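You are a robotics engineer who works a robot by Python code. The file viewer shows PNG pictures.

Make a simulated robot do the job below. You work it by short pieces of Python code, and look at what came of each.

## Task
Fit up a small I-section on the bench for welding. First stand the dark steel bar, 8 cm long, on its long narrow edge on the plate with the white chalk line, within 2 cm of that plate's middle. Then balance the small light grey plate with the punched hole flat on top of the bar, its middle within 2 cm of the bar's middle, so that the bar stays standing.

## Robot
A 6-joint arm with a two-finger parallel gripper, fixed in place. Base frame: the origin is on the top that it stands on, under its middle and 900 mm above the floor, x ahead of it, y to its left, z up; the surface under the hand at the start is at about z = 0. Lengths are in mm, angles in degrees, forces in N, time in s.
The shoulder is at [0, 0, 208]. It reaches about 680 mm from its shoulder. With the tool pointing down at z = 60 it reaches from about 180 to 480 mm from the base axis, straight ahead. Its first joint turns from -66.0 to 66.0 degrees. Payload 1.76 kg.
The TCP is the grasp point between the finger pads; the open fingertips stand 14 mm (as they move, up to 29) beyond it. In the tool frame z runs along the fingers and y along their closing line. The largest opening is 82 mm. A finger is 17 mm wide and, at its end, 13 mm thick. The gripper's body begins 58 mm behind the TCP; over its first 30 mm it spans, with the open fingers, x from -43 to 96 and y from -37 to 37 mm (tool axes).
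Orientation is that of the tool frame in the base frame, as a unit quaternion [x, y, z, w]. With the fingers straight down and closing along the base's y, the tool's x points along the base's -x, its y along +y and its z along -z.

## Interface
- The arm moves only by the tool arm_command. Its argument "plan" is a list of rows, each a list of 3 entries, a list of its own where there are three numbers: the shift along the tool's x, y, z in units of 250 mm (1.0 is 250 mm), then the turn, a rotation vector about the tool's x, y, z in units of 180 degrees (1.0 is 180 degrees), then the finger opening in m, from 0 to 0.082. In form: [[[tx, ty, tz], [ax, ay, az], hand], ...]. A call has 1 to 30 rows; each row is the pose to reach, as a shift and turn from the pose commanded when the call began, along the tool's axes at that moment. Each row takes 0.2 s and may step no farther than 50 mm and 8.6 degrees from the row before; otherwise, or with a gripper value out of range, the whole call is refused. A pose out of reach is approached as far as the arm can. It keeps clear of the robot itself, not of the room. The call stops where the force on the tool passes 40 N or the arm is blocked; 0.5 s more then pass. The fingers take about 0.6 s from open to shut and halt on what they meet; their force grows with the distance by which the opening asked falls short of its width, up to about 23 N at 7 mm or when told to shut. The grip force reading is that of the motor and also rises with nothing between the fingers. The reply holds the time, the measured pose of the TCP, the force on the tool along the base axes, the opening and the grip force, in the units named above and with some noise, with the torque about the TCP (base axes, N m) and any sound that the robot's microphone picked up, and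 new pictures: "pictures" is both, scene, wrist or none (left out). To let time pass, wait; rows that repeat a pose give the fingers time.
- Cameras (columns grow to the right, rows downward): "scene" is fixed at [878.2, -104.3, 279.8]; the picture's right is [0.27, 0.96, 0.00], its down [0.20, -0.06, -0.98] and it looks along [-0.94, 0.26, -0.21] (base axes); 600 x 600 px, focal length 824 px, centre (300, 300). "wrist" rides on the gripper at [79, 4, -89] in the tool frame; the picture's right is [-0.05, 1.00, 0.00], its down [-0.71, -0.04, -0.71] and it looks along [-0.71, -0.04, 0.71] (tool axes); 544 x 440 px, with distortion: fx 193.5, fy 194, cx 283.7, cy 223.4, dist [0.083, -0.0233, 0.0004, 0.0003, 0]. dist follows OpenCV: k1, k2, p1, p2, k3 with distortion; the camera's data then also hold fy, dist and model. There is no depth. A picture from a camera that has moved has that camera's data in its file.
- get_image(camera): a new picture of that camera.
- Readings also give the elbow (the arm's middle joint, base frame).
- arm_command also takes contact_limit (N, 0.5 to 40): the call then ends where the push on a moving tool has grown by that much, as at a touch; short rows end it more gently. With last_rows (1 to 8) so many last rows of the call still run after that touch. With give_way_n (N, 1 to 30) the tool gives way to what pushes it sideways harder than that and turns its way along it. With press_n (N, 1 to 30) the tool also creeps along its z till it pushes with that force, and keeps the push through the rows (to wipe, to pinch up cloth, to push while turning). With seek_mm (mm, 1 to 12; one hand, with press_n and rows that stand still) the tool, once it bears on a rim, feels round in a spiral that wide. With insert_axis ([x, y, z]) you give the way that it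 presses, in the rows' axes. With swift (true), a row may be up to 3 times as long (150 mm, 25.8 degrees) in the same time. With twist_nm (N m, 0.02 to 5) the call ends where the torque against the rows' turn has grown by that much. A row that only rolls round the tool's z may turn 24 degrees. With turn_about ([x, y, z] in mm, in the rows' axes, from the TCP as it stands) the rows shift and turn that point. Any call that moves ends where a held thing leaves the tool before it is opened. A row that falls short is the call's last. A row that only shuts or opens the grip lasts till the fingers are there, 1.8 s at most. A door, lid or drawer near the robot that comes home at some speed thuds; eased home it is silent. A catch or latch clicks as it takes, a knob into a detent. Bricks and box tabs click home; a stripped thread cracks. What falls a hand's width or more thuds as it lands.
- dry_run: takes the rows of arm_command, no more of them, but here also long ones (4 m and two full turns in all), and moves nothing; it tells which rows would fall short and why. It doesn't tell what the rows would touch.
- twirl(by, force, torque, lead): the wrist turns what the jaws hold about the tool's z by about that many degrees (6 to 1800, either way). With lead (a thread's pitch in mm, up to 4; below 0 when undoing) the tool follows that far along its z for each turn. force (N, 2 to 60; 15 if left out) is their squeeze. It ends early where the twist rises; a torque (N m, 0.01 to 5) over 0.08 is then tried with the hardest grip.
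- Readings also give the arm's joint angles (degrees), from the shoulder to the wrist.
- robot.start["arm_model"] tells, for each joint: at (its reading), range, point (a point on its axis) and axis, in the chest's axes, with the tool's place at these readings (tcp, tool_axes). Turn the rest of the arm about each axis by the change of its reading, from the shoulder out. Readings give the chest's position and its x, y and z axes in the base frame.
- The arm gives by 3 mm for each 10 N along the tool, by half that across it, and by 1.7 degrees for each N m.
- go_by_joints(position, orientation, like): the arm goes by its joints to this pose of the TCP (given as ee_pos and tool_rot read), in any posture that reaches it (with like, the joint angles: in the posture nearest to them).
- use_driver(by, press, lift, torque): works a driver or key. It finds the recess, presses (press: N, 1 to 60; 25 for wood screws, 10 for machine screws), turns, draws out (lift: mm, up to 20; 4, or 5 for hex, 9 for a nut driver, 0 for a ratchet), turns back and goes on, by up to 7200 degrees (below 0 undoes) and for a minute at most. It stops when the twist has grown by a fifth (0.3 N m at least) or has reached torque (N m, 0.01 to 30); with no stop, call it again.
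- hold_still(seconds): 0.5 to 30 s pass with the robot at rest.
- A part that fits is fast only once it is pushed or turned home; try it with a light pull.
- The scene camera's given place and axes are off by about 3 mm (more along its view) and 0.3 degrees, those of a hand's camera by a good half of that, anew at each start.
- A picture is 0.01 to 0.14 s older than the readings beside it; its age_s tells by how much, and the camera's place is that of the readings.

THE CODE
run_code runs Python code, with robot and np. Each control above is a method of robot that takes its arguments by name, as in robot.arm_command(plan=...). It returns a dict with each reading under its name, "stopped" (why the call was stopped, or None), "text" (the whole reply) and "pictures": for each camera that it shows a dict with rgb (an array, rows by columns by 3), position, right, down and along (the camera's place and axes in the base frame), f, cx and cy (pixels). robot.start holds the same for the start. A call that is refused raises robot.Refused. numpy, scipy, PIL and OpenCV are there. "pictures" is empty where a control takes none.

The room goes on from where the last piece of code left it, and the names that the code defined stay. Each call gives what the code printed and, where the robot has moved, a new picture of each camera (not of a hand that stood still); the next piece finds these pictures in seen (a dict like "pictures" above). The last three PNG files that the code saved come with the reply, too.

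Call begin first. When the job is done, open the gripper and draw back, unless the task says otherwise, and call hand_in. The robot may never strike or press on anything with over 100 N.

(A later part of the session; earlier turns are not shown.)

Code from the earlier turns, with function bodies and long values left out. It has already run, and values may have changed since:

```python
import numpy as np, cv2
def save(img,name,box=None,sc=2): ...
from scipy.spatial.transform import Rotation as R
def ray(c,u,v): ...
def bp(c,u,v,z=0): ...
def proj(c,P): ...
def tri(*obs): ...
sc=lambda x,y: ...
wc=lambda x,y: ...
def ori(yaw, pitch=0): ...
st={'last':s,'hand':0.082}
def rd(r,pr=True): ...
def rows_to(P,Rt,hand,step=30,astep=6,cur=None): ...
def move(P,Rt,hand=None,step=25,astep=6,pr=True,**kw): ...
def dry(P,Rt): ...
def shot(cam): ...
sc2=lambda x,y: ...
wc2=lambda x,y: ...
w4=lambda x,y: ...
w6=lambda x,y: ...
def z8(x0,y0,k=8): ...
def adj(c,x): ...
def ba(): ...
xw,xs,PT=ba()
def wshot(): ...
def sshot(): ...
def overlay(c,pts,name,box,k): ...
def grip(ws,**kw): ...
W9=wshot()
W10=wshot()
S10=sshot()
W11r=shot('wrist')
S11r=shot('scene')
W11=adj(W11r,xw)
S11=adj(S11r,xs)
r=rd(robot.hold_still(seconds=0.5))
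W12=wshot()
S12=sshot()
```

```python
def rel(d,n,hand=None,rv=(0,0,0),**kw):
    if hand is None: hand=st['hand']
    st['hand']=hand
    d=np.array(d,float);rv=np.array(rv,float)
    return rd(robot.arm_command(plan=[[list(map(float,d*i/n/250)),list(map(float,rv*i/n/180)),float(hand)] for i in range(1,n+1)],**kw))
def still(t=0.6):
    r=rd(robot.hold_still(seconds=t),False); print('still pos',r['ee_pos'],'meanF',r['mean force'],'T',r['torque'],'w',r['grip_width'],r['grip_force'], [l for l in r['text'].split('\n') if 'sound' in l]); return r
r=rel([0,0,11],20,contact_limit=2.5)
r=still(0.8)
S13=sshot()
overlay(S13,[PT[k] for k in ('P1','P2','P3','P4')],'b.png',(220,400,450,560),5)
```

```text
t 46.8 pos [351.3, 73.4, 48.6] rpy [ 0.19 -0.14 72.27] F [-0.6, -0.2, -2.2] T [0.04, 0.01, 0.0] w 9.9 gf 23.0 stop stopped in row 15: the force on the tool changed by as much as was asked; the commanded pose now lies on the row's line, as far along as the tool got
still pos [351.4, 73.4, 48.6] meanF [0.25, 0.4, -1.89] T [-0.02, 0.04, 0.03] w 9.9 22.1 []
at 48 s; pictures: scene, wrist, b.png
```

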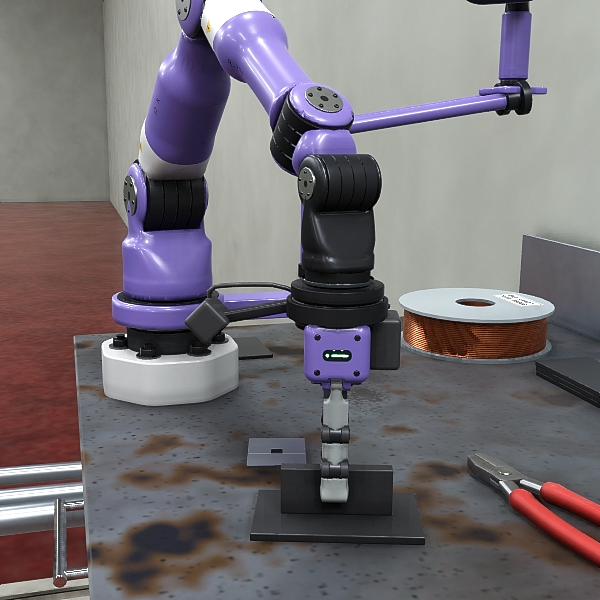

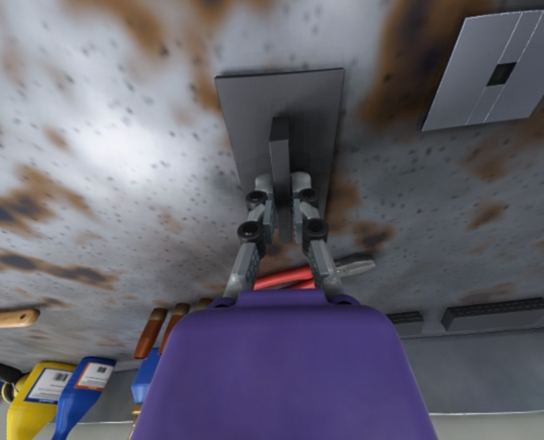

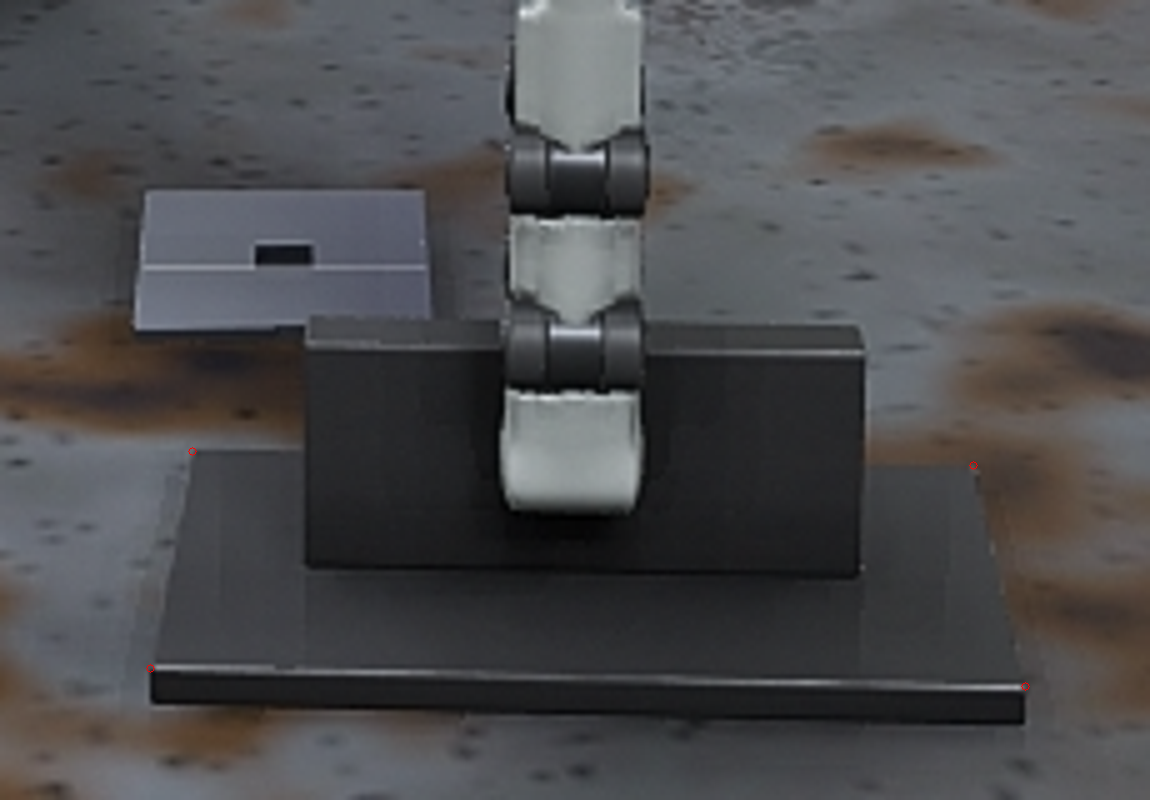

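```python
for i in range(4):
    r=rel([0,0,0.5],2); r=still(0.7)
    if r['mean force'][2]>0.0: break
```

```text
t 48.0 pos [351.4, 73.4, 48.6] rpy [ 0.19 -0.14 72.27] F [-1.0, 0.5, -2.6] T [-0.02, 0.0, 0.03] w 9.9 gf 21.8 stop None
still pos [351.4, 73.4, 48.6] meanF [0.28, 0.07, -1.96] T [-0.02, 0.0, -0.01] w 9.9 22.2 []
t 49.2 pos [351.4, 73.4, 48.3] rpy [ 0.25 -0.04 72.27] F [0.2, -0.5, -0.7] T [-0.06, 0.03, -0.01] w 9.9 gf 22.3 stop None
still pos [351.3, 73.4, 48.3] meanF [-0.12, 0.08, -0.93] T [-0.05, 0.01, 0.02] w 9.9 22.6 []
t 50.7 pos [351.3, 73.7, 48.3] rpy [ 0.25 -0.04 72.27] F [-1.0, 1.4, -0.5] T [-0.05, 0.02, 0.0] w 9.9 gf 22.5 stop None
still pos [351.2, 73.5, 48.3] meanF [0.06, 0.53, -0.12] T [-0.05, 0.03, -0.03] w 9.9 22.4 []
t 51.9 pos [351.2, 73.5, 48.3] rpy [ 0.25 -0.04 72.27] F [-0.3, 0.8, 4.0] T [-0.04, 0.0, -0.01] w 9.9 gf 22.2 stop None
still pos [351.3, 73.5, 48.3] meanF [-0.22, -0.15, 3.05] T [-0.09, 0.03, 0.0] w 9.9 22.8 []
at 53 s; pictures: scene, wrist
```

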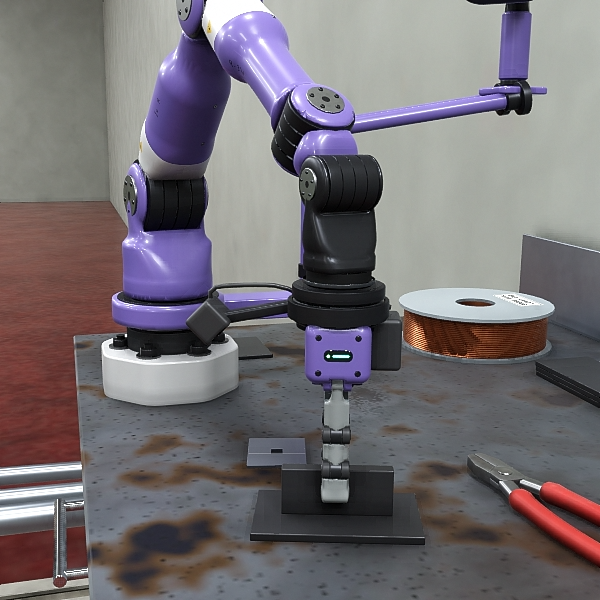

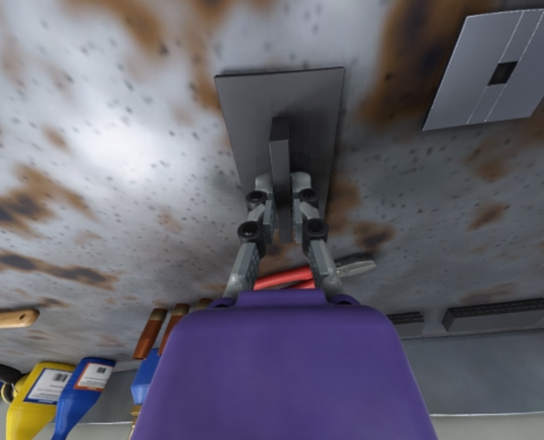

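```python
r=grip([0.004,0.008,0.012,0.016,0.02,0.026,0.032,0.04,0.04,0.04])
r=still(0.5)
W14=wshot();S14=sshot()
r=rel([0,0,-60],8)
r=still(0.5)
W15r=shot('wrist');S15r=shot('scene');W15=adj(W15r,xw);S15=adj(S15r,xs)
overlay(W15,[PT[k] for k in ('P1','P2','P3','P4')],'a.png',(200,30,370,230),5)
overlay(S15,[PT[k] for k in ('P1','P2','P3','P4')],'b.png',(220,400,450,560),5)
```

```text
t 56.4 pos [351.3, 73.5, 48.3] rpy [ 0.25 -0.04 72.27] F [-0.1, 0.7, -0.4] T [-0.01, 0.04, 0.0] w 40.4 gf 0.1 stop None
still pos [351.3, 73.5, 48.4] meanF [-0.2, 0.29, -0.23] T [0.0, 0.0, 0.02] w 40.4 0.0 []
t 58.9 pos [351.0, 74.0, 106.4] rpy [ 0.25 -0.04 72.27] F [-0.5, 0.1, -0.6] T [-0.01, 0.02, -0.03] w 40.4 gf 0.0 stop None
still pos [351.0, 74.0, 106.1] meanF [-0.23, 0.36, -0.38] T [0.02, 0.01, 0.01] w 40.4 0.0 []
at 59 s; pictures: scene, wrist, a.png, b.png
```

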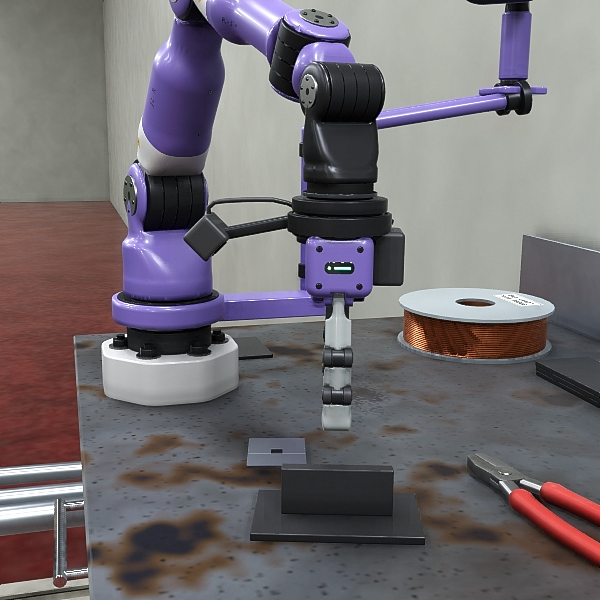

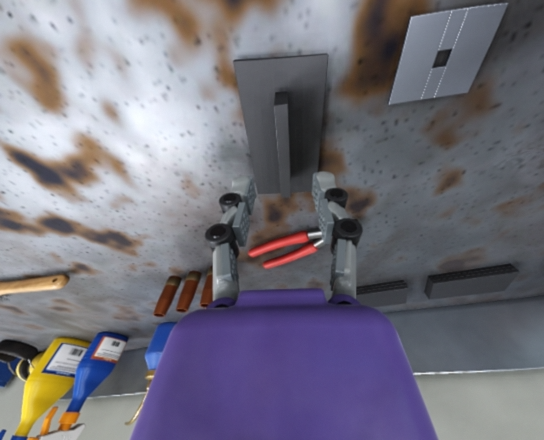

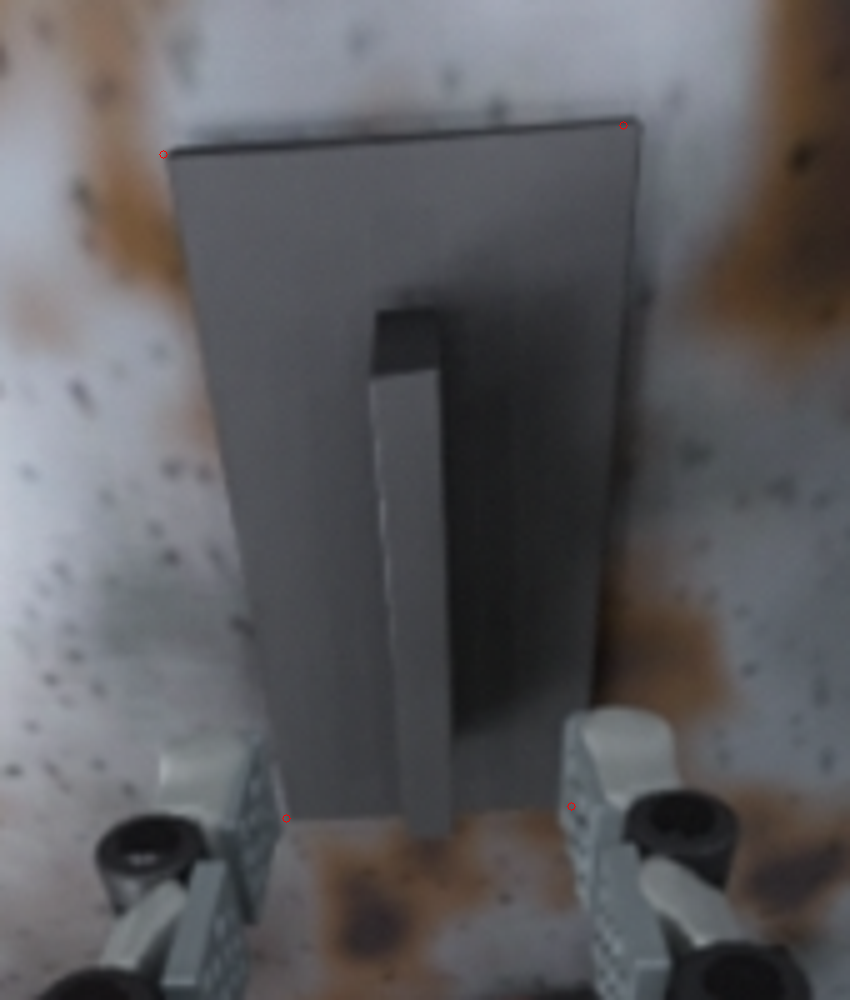

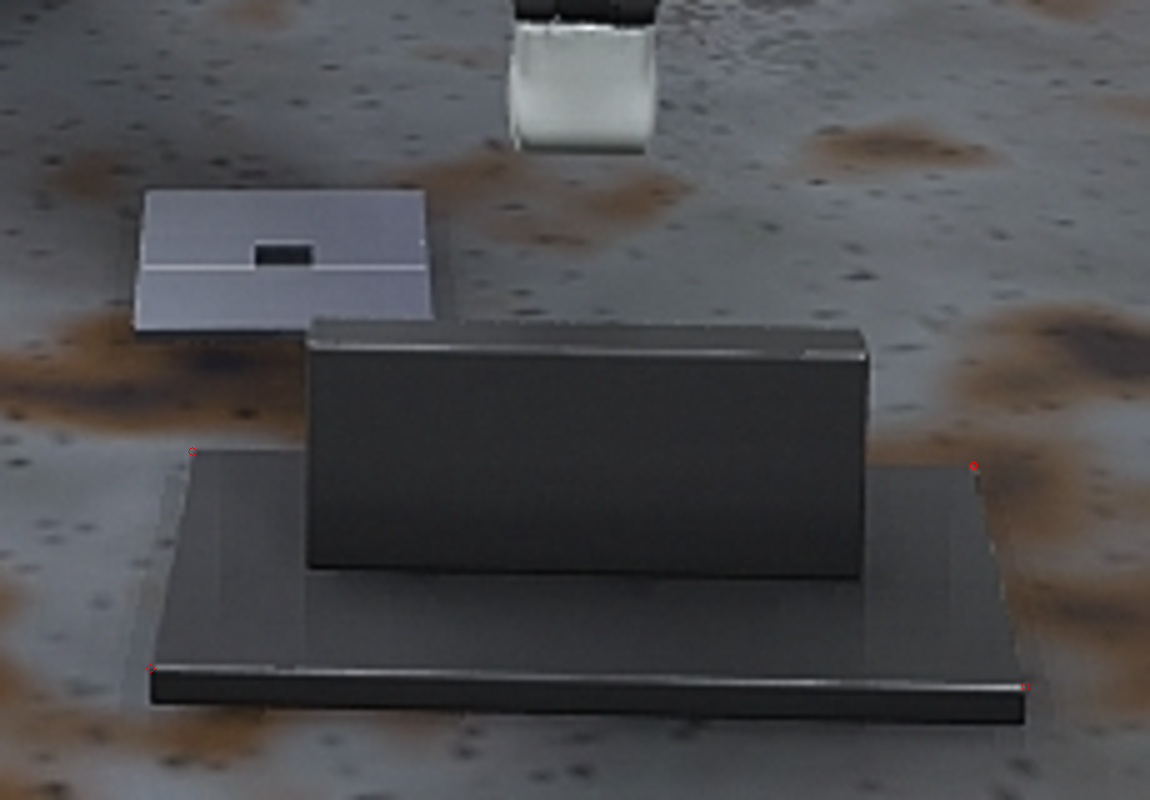

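```python
r=move([300,70,125],ori(40),hand=0.062,step=15)
r=move([223,64,90],ori(-14.7),step=15)
r=move([223.2,64,55],ori(-14.7),step=10)
r=still(0.5)
W16r=shot('wrist');S16r=shot('scene');W16=adj(W16r,xw);S16=adj(S16r,xs)
Lk=('L1','L2','L3','L4')
overlay(W16,[PT[k] for k in Lk],'a.png',(190,70,380,270),5)
overlay(S16,[PT[k] for k in Lk],'b.png',(200,350,400,530),5)
```

```text
t 60.9 pos [298.3, 69.6, 125.9] rpy [-0.47  0.05 39.77] F [0.5, -0.1, -0.4] T [0.0, -0.02, 0.03] w 62.3 gf 0.0 stop None
t 63.3 pos [224.9, 63.9, 89.9] rpy [  0.1    0.13 -14.7 ] F [0.5, 0.3, -0.2] T [0.01, 0.01, 0.01] w 62.3 gf 0.1 stop None
t 64.5 pos [223.1, 64.3, 55.3] rpy [ -0.03   0.23 -14.48] F [-0.4, 0.1, 0.0] T [-0.01, 0.0, 0.06] w 62.3 gf 0.0 stop None
still pos [223.1, 64.3, 55.6] meanF [-0.14, -0.18, 0.68] T [0.0, 0.0, 0.01] w 62.3 0.0 []
at 65 s; pictures: scene, wrist, a.png, b.png
```

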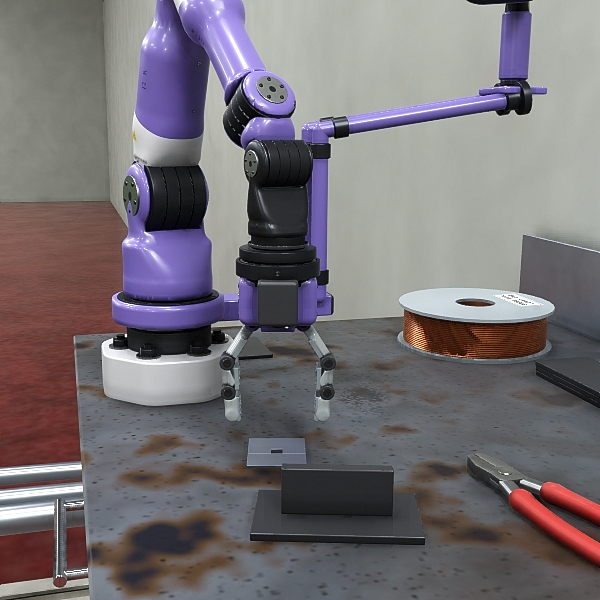

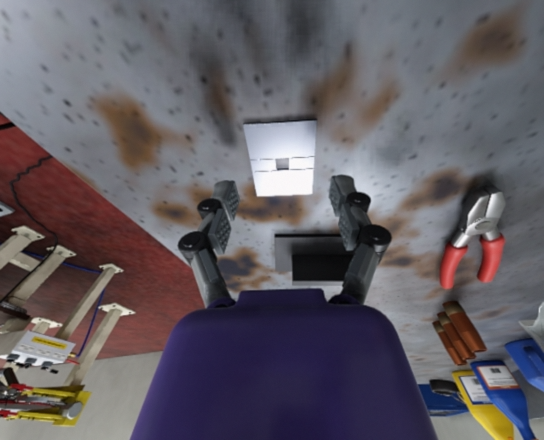

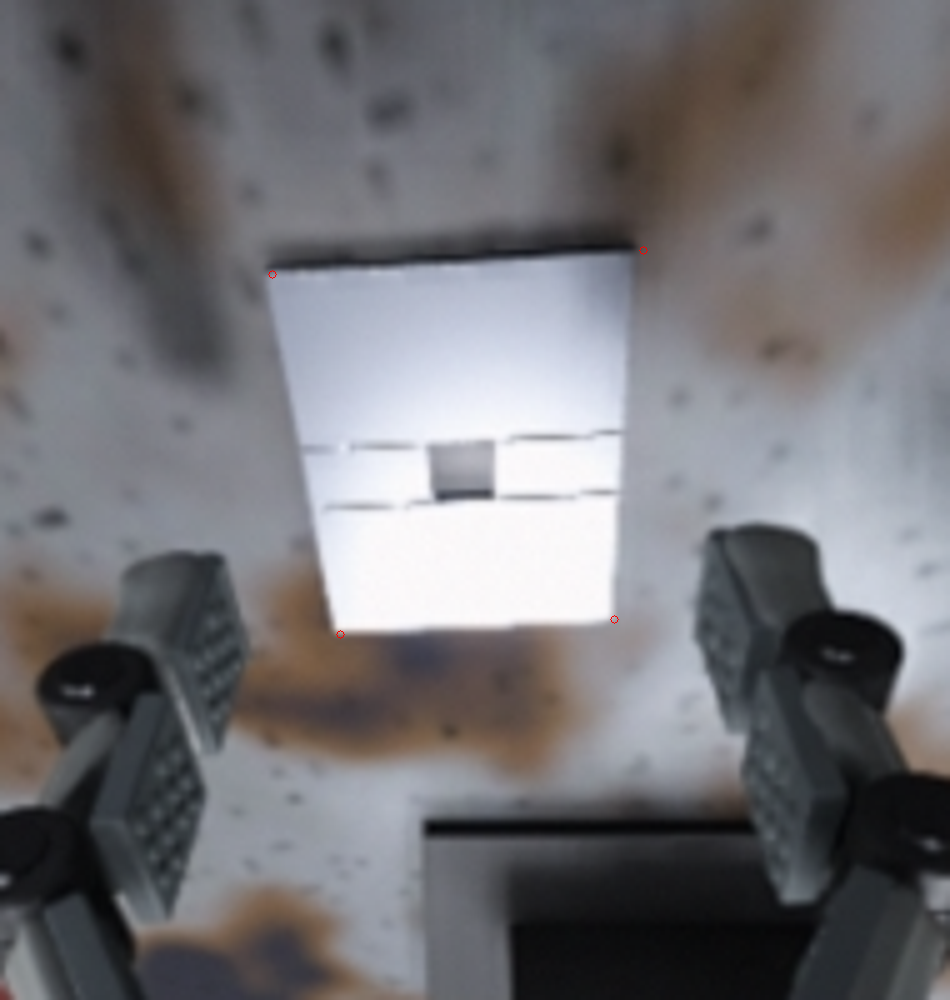

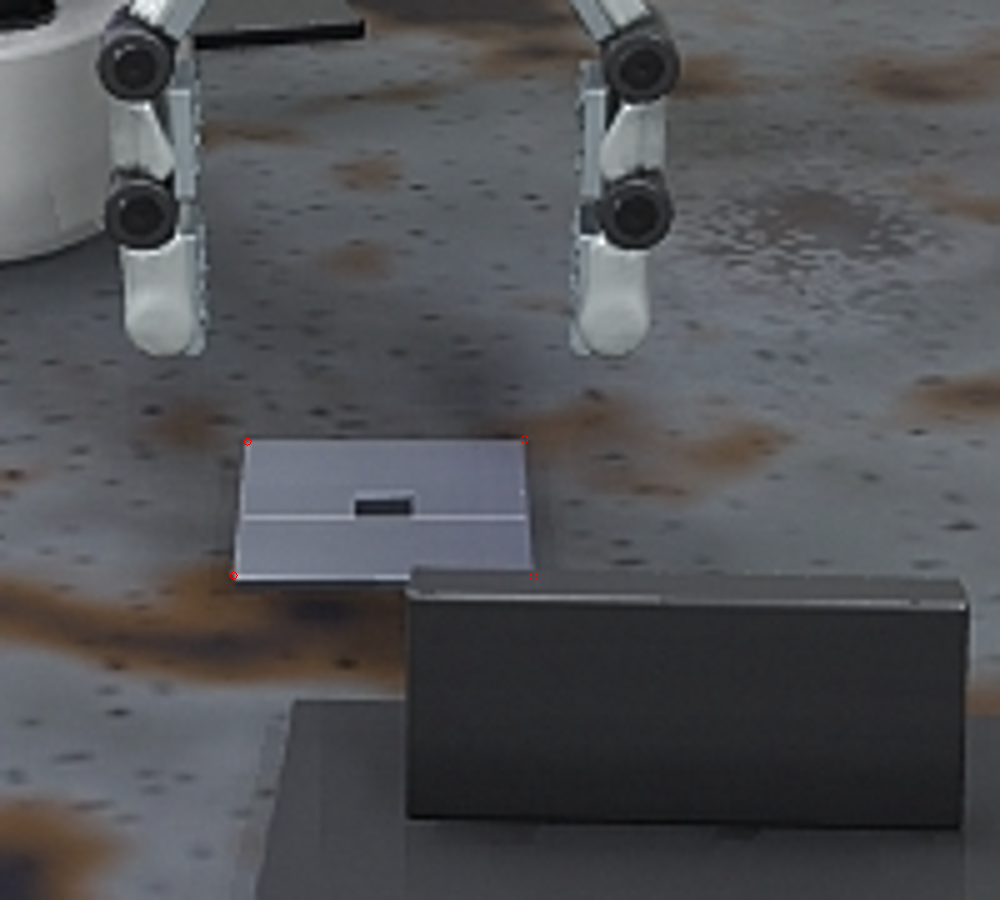

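```python
a16=z8(190,70,5)
cs=[bp(W16,*a16(*a),3) for a in [(270,270),(634,252),(613,622),(336,634)]]
print(np.array(cs),np.mean(cs,0))
print([np.degrees(np.arctan2(*(cs[j]-cs[i])[[1,0]])) for i,j in [(0,3),(1,2),(0,1),(3,2)]],[np.linalg.norm(cs[j]-cs[i]) for i,j in [(0,3),(1,2),(0,1),(3,2)]])
r=move([268,52.3,50],ori(-14.7),step=12,hand=0.05)
r=move([268,52.3,33],ori(-14.7),step=5)
r=still(0.5)
r=rel([0,0,10],20,contact_limit=2.5)
r=still(0.7)
```

```text
[[187.3   47.18   3.  ]
 [200.16  94.8    3.  ]
 [259.37  80.06   3.  ]
 [246.41  31.1    3.  ]] [223.31  63.29   3.  ]
[np.float64(-15.215891643554837), np.float64(-13.97453833654346), np.float64(74.87813610188716), np.float64(75.18038586311609)] [np.float64(61.26483238383408), np.float64(61.009816245131), np.float64(49.32237796698393), np.float64(50.64523998714036)]
t 66.3 pos [270.1, 51.3, 49.0] rpy [  0.1    0.13 -14.59] F [-0.2, 0.3, 0.1] T [0.01, -0.03, -0.02] w 50.2 gf 0.0 stop None
t 67.5 pos [267.5, 53.1, 32.5] rpy [  0.01  -0.11 -14.48] F [-0.7, -0.3, 0.6] T [0.0, 0.0, 0.02] w 50.2 gf 0.1 stop None
still pos [267.5, 53.0, 32.6] meanF [0.49, 0.06, -0.32] T [0.06, 0.02, -0.01] w 50.2 0.1 []
t 72.1 pos [266.7, 52.8, 24.7] rpy [  0.01  -0.11 -14.48] F [-0.2, 1.3, 0.9] T [-0.05, 0.03, 0.02] w 50.2 gf 0.1 stop stopped in row 18: the force on the tool changed by as much as was asked; the commanded pose now lies on the row's line, as far along as the tool got
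still pos [266.7, 52.8, 24.7] meanF [0.07, 0.49, 0.92] T [-0.02, -0.03, 0.0] w 50.2 0.1 []
at 73 s; pictures: scene, wrist
```

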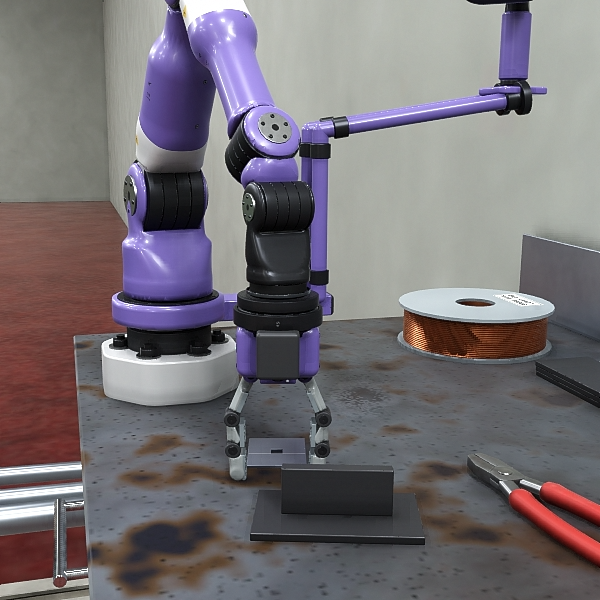

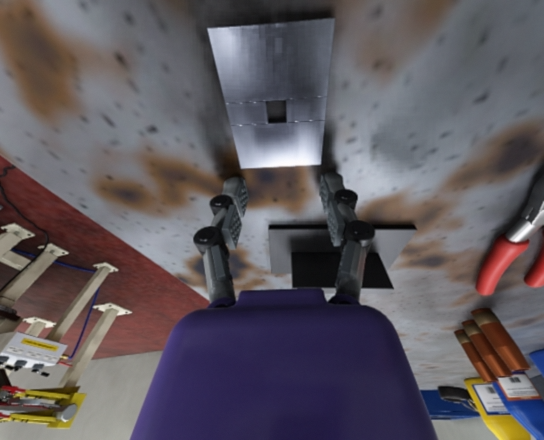

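```python
W17r=shot('wrist')
r=rel([0,0,-4],3)
r=grip([0.057]*4)
r=still(0.5)
r=rel([0,0,8],18,contact_limit=2.5)
r=still(0.7)
r=rel([0,0,-14],4)
r=move([223.3,63.5,36],ori(-14.7),step=10)
r=still(0.5)
W18r=shot('wrist');S18r=shot('scene');W18=adj(W18r,xw);S18=adj(S18r,xs)
overlay(W18,[PT[k] for k in Lk],'a.png',(190,90,380,270),5)
overlay(S18,[PT[k] for k in Lk],'b.png',(210,390,350,490),7)
```

```text
t 73.8 pos [266.3, 53.2, 30.9] rpy [  0.01  -0.11 -14.48] F [0.9, -0.4, 0.5] T [-0.04, -0.03, 0.02] w 50.2 gf 0.0 stop None
t 75.2 pos [266.3, 53.2, 30.9] rpy [  0.01  -0.11 -14.48] F [-0.7, 0.2, -0.4] T [0.0, 0.03, -0.03] w 57.3 gf 0.0 stop None
still pos [266.3, 53.2, 30.9] meanF [0.03, -0.1, 0.51] T [-0.02, -0.04, 0.01] w 57.3 0.1 []
t 79.0 pos [266.5, 53.5, 23.3] rpy [  0.01  -0.11 -14.48] F [0.6, 0.6, -0.4] T [0.01, 0.01, 0.01] w 57.3 gf 0.1 stop stopped in row 14: the force on the tool changed by as much as was asked; the commanded pose now lies on the row's line, as far along as the tool got
still pos [266.5, 53.5, 23.4] meanF [-0.36, -0.04, 0.15] T [0.03, 0.01, -0.03] w 57.3 0.1 []
t 80.8 pos [266.5, 52.9, 37.0] rpy [  0.01  -0.11 -14.48] F [-0.5, -0.2, 0.0] T [-0.02, 0.02, 0.0] w 57.3 gf 0.2 stop None
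t 82.3 pos [223.9, 65.9, 37.5] rpy [ -0.1   -0.13 -15.06] F [0.2, 0.0, 0.0] T [0.0, 0.02, 0.0] w 57.3 gf 0.1 stop None
still pos [224.1, 65.8, 37.5] meanF [0.49, 0.33, -0.29] T [0.05, -0.01, -0.01] w 57.3 0.1 []
at 83 s; pictures: scene, wrist, a.png, b.png
```

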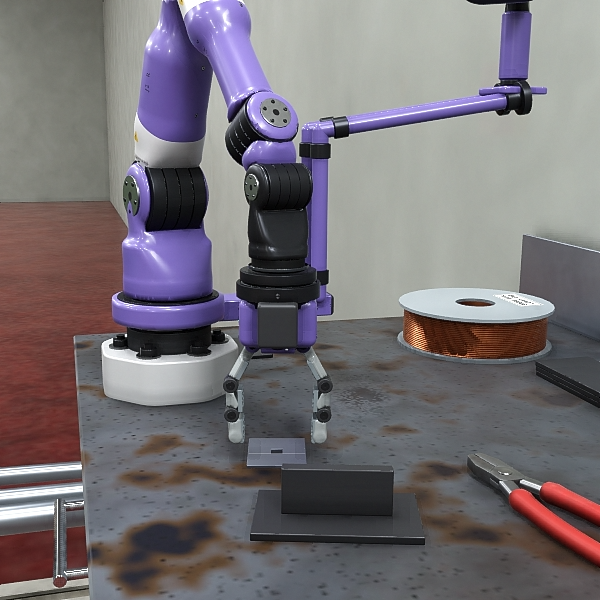

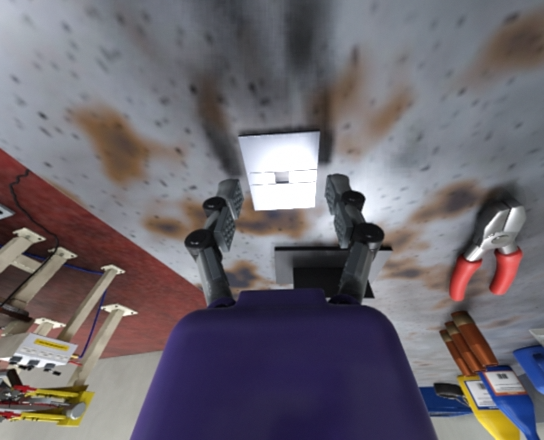

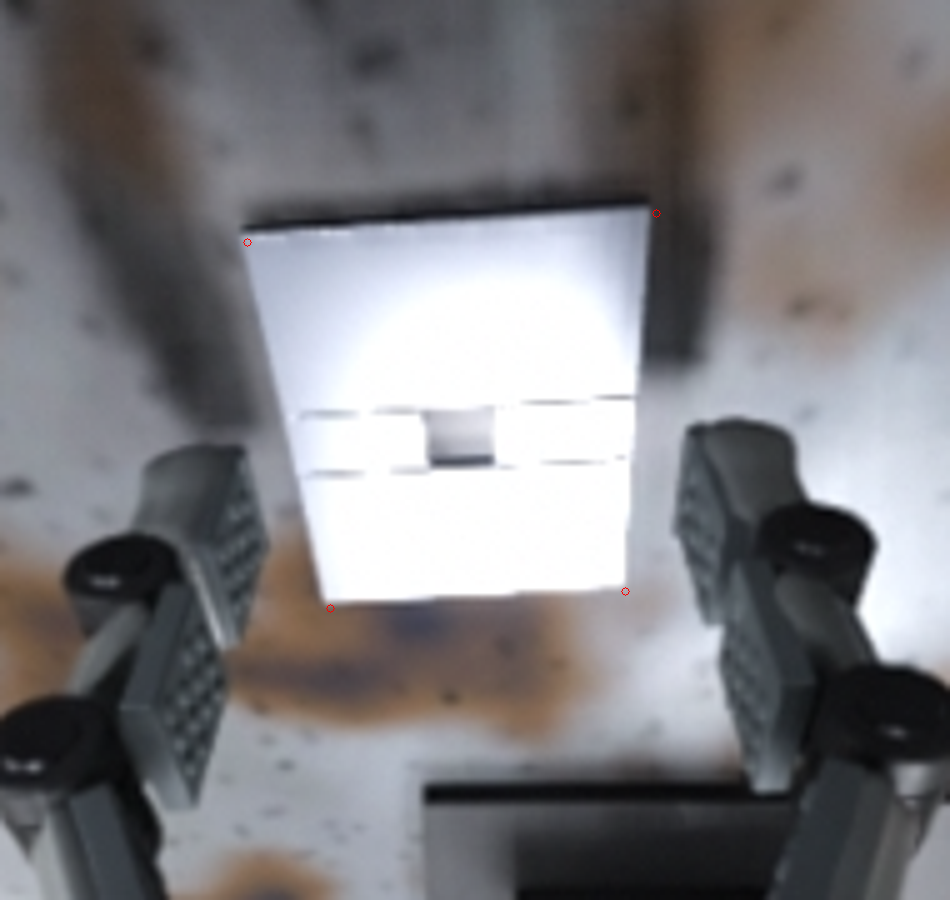

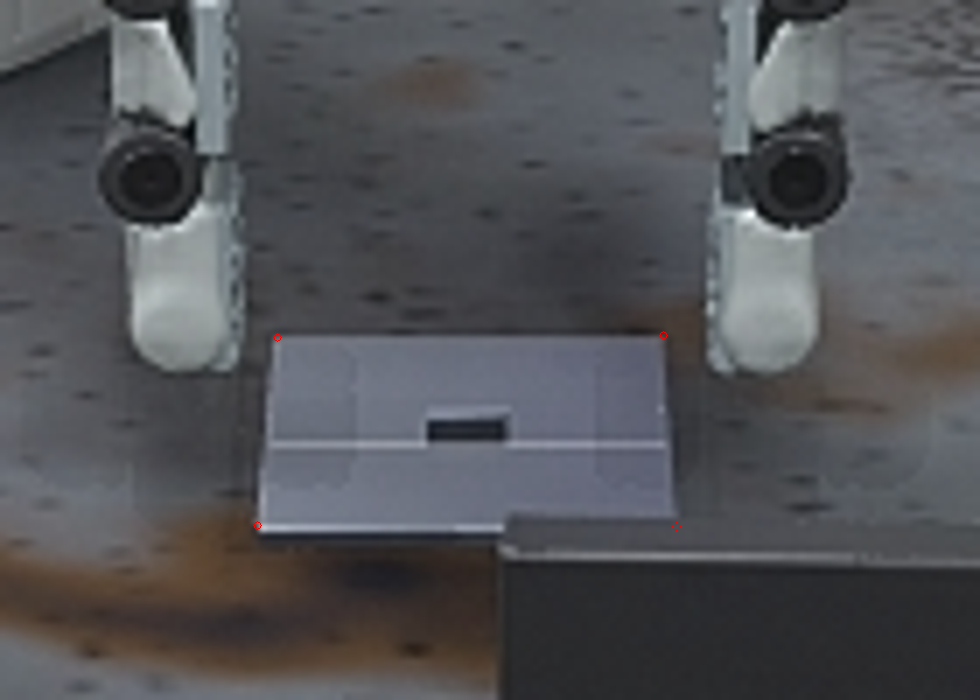

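```python
a18=z8(190,90,5)
cs=[bp(W18,*a18(*a),3) for a in [(242,233),(650,206),(626,587),(326,603)]]
print(np.array(cs),np.mean(cs,0))
def intool(P,r=None):
    r=r or st['last']; return R.from_quat(r['tool_rot']).inv().apply(np.array(P)-np.array(r['ee_pos']))
print('centre in tool',intool(np.mean(cs,0)))
r=move([222.8,64.0,31],ori(-14.7),step=3)
r=still(0.5)
r=rel([0,0,10],20,contact_limit=2.5)
r=still(0.7)
W19r=shot('wrist');S19r=shot('scene');W19=adj(W19r,xw);S19=adj(S19r,xs)
overlay(W19,[PT[k] for k in Lk],'a.png',(190,90,380,270),5)
overlay(S19,[PT[k] for k in Lk],'b.png',(210,390,350,490),7)
```

```text
[[186.65  47.19   3.  ]
 [199.24  95.43   3.  ]
 [257.97  80.76   3.  ]
 [245.34  31.69   3.  ]] [222.3   63.77   3.  ]
centre in tool [ 1.28 -2.37 34.5 ]
t 83.6 pos [222.2, 62.9, 30.6] rpy [  0.14  -0.21 -14.48] F [0.3, 0.2, 0.8] T [0.02, 0.03, 0.03] w 57.3 gf 0.1 stop None
still pos [222.2, 62.9, 30.8] meanF [0.05, -0.09, -0.01] T [-0.05, -0.02, 0.02] w 57.3 0.1 []
t 87.9 pos [221.4, 63.1, 22.6] rpy [  0.03  -0.23 -14.48] F [0.1, -0.6, 0.3] T [-0.01, 0.01, 0.0] w 57.3 gf 0.1 stop stopped in row 16: the force on the tool changed by as much as was asked; the commanded pose now lies on the row's line, as far along as the tool got
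still pos [221.4, 63.1, 22.7] meanF [0.32, 0.6, 0.25] T [-0.04, 0.0, 0.03] w 57.3 0.1 []
at 89 s; pictures: scene, wrist, a.png, b.png
```

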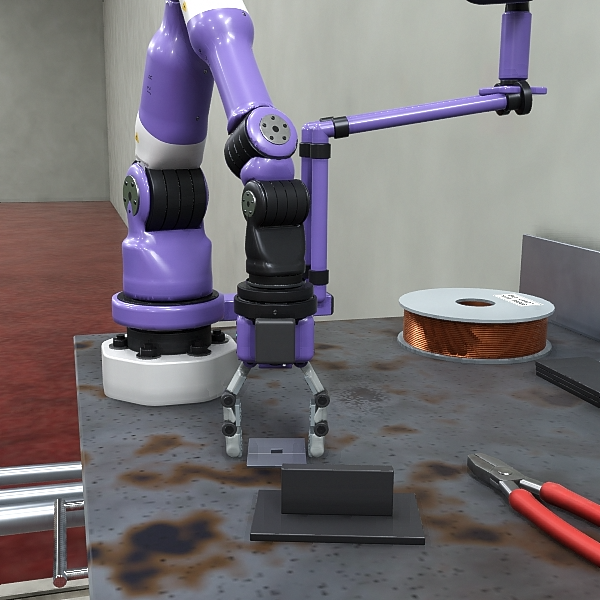

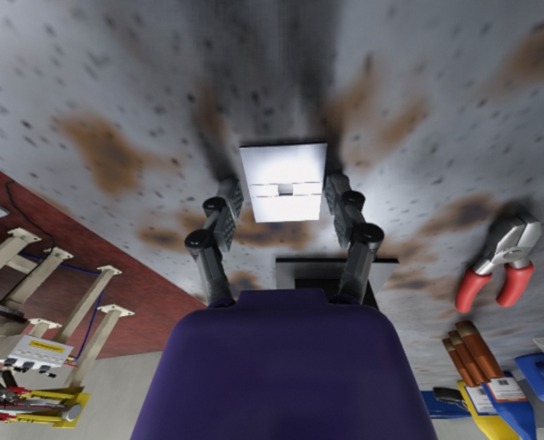

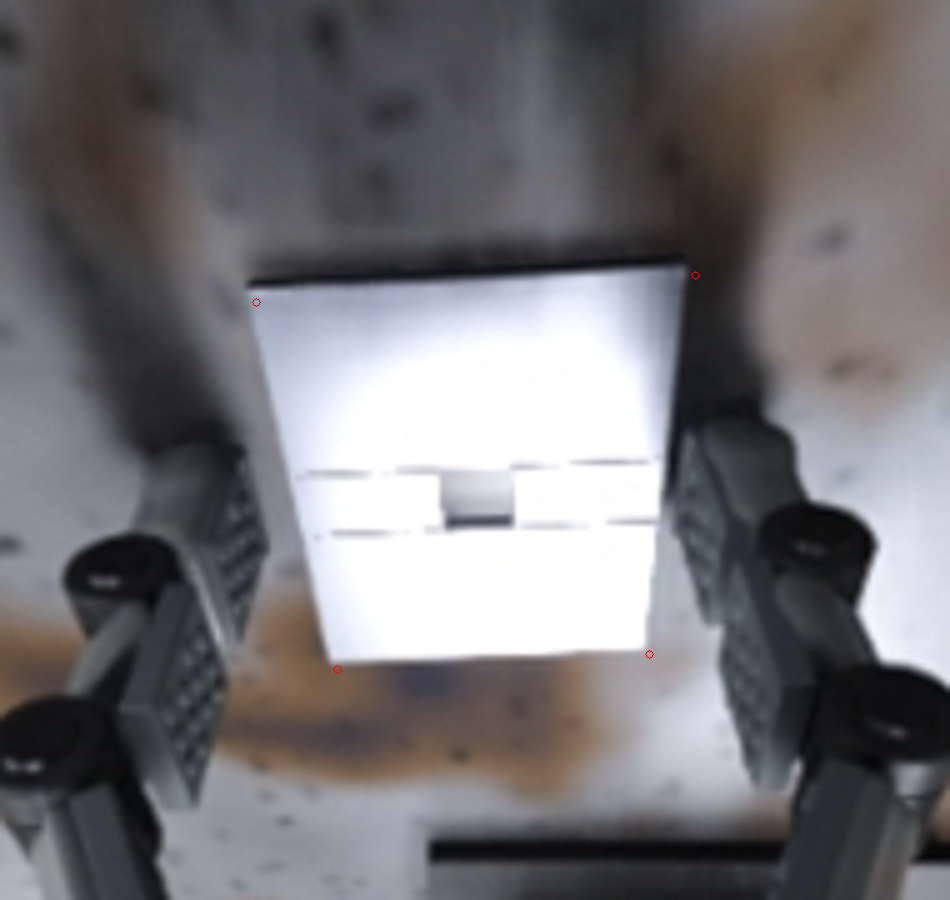

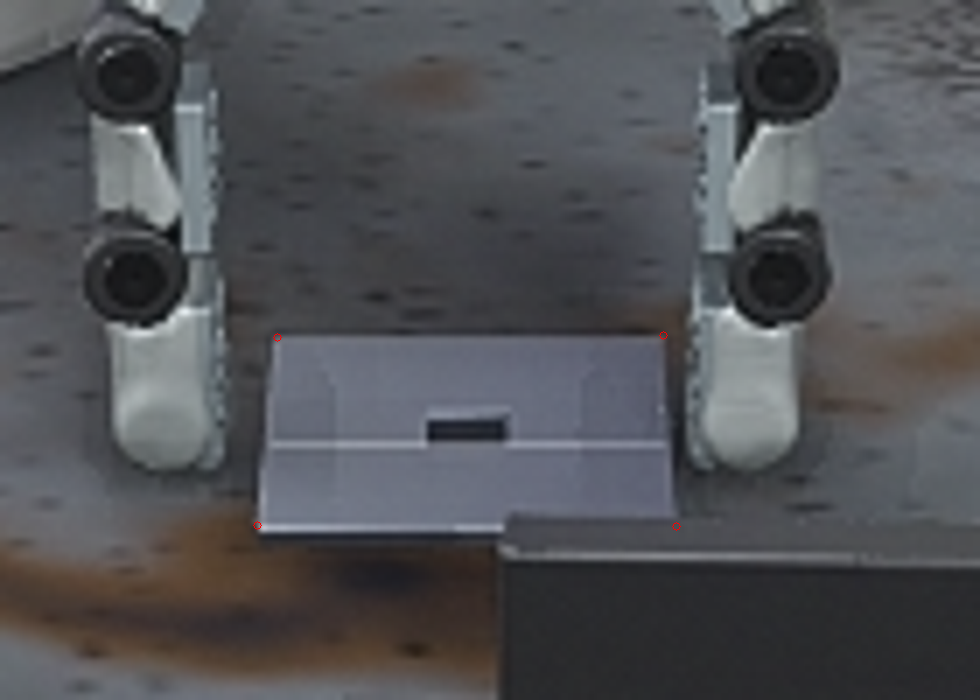

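```python
r=rel([0,0.8,-1.0],2); r=still(0.5)
for i in range(4):
    if r['ee_pos'][2]>=24.0: break
    r=rel([0,0,-0.4],2); r=still(0.5)
```

```text
t 89.2 pos [220.4, 64.0, 23.4] rpy [  0.03  -0.23 -14.48] F [0.3, 0.0, -0.5] T [0.01, 0.01, -0.01] w 57.3 gf 0.1 stop None
still pos [220.5, 64.0, 23.5] meanF [-0.18, -0.01, -0.15] T [0.03, 0.01, -0.02] w 57.3 0.4 []
t 90.3 pos [221.7, 64.4, 24.6] rpy [  0.14  -0.21 -14.48] F [0.0, 0.5, 0.8] T [0.03, 0.03, -0.01] w 57.3 gf 0.0 stop None
still pos [221.7, 64.4, 24.5] meanF [0.18, -0.02, 0.18] T [0.03, 0.02, -0.01] w 57.3 0.1 []
at 91 s; pictures: scene, wrist
```

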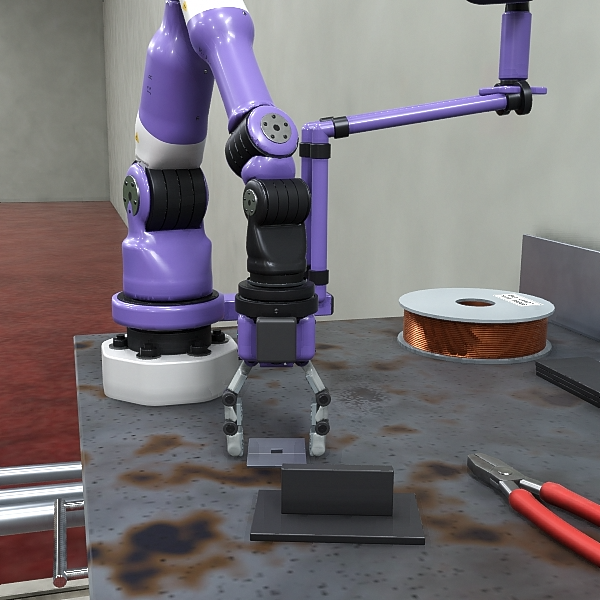

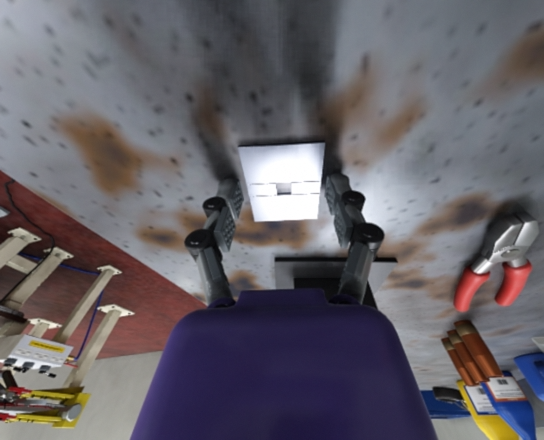

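```python
r=grip([0.053,0.049,0.045,0.045,0.045])
r=still(0.7)
W20r=shot('wrist');S20r=shot('scene');W20=adj(W20r,xw);S20=adj(S20r,xs)
overlay(W20,[PT[k] for k in Lk],'a.png',(190,90,380,270),5)
overlay(S20,[PT[k] for k in Lk],'b.png',(210,390,350,490),7)
```

```text
t 92.5 pos [222.4, 62.9, 25.0] rpy [ -0.03   0.23 -14.59] F [0.0, -0.2, 4.7] T [0.02, 0.01, 0.01] w 50.0 gf 14.0 stop None
still pos [222.4, 62.9, 25.0] meanF [-0.54, -0.37, 3.37] T [0.0, 0.01, -0.03] w 50.0 13.4 []
at 93 s; pictures: scene, wrist, a.png, b.png
```

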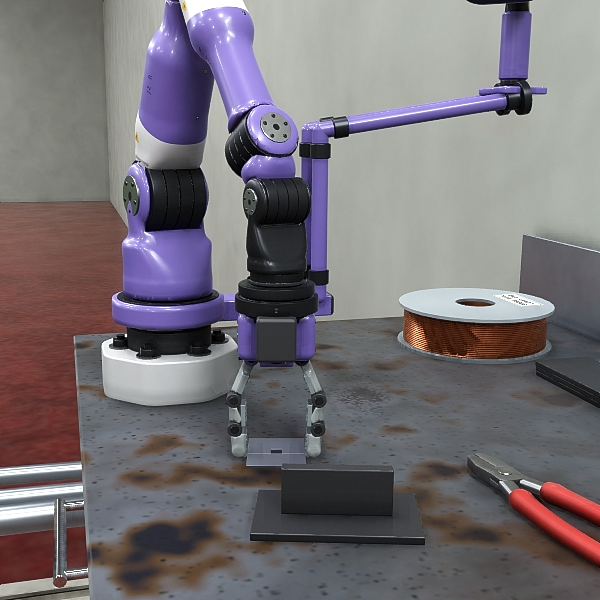

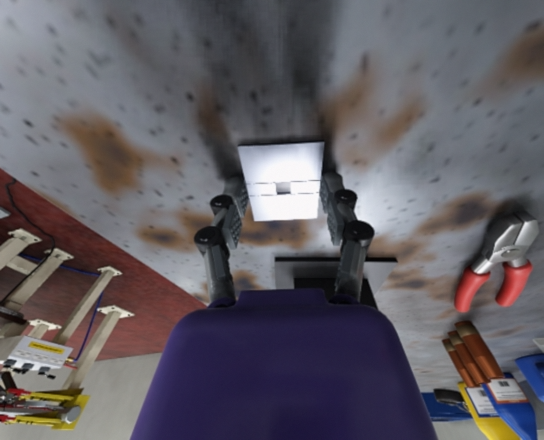

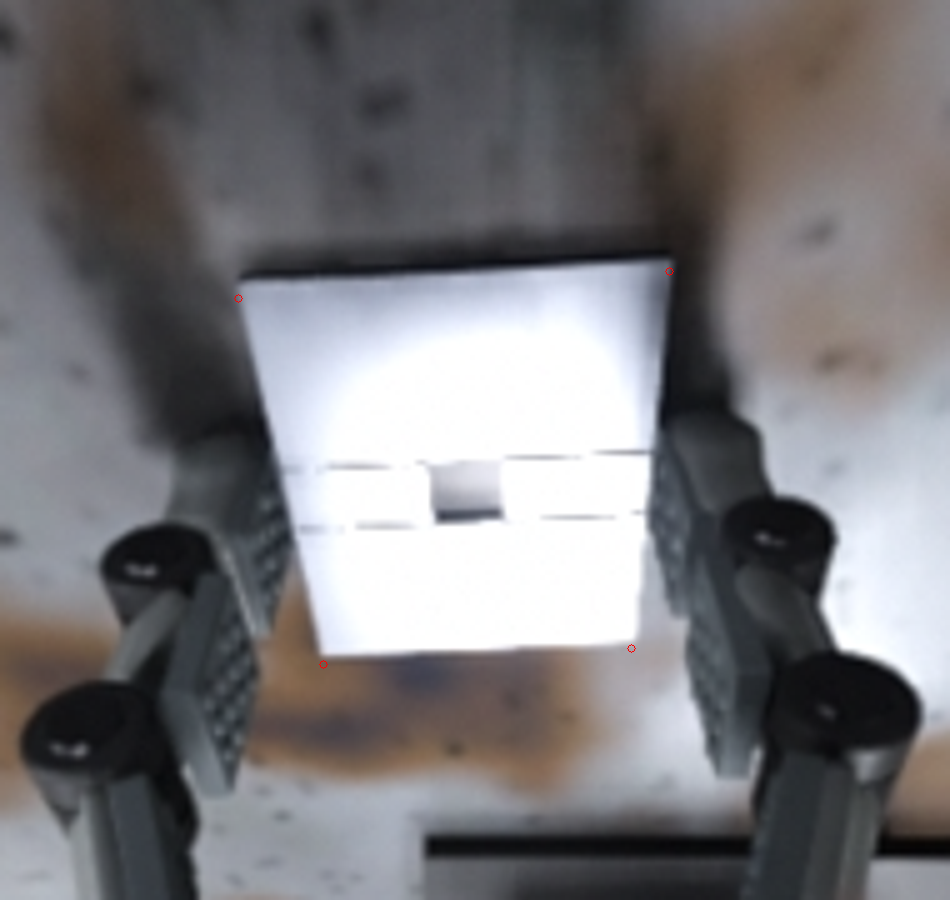

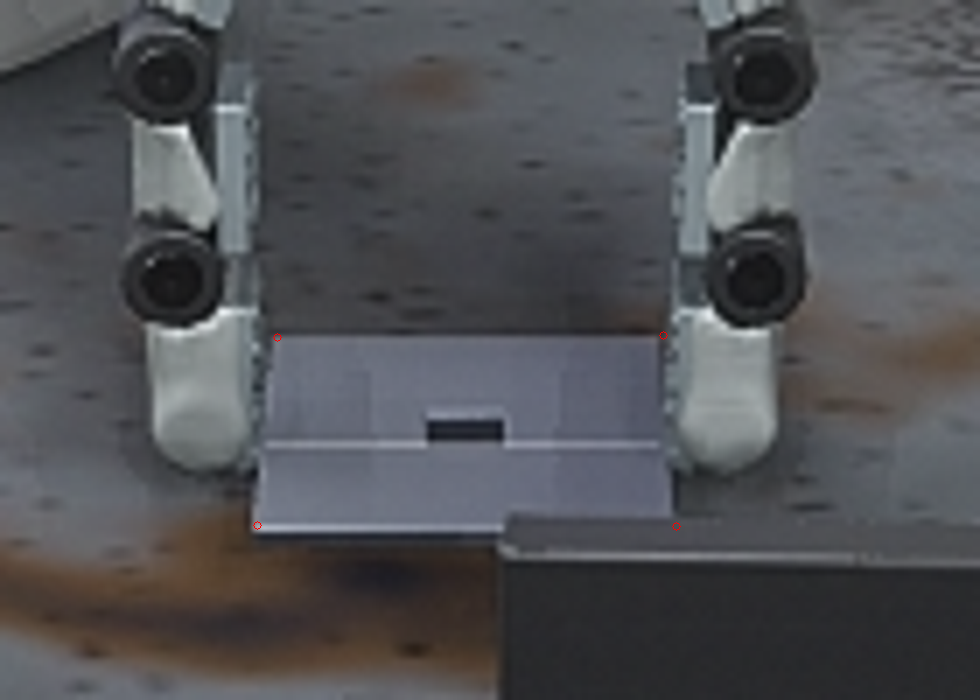

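```python
r=rel([0,0,-10],8)
r=still(0.8)
W21r=shot('wrist');S21r=shot('scene');W21=adj(W21r,xw);S21=adj(S21r,xs)
overlay(W21,[],'a.png',(190,90,380,270),5)
overlay(S21,[],'b.png',(210,390,350,490),7)
```

```text
t 95.1 pos [221.5, 63.1, 34.8] rpy [ -0.01   0.11 -14.59] F [0.1, 0.2, -0.6] T [-0.03, 0.0, 0.0] w 50.0 gf 13.0 stop None
still pos [221.5, 63.1, 34.6] meanF [0.35, 0.01, -0.72] T [0.01, 0.01, 0.03] w 50.0 13.8 []
at 96 s; pictures: scene, wrist, a.png, b.png
```

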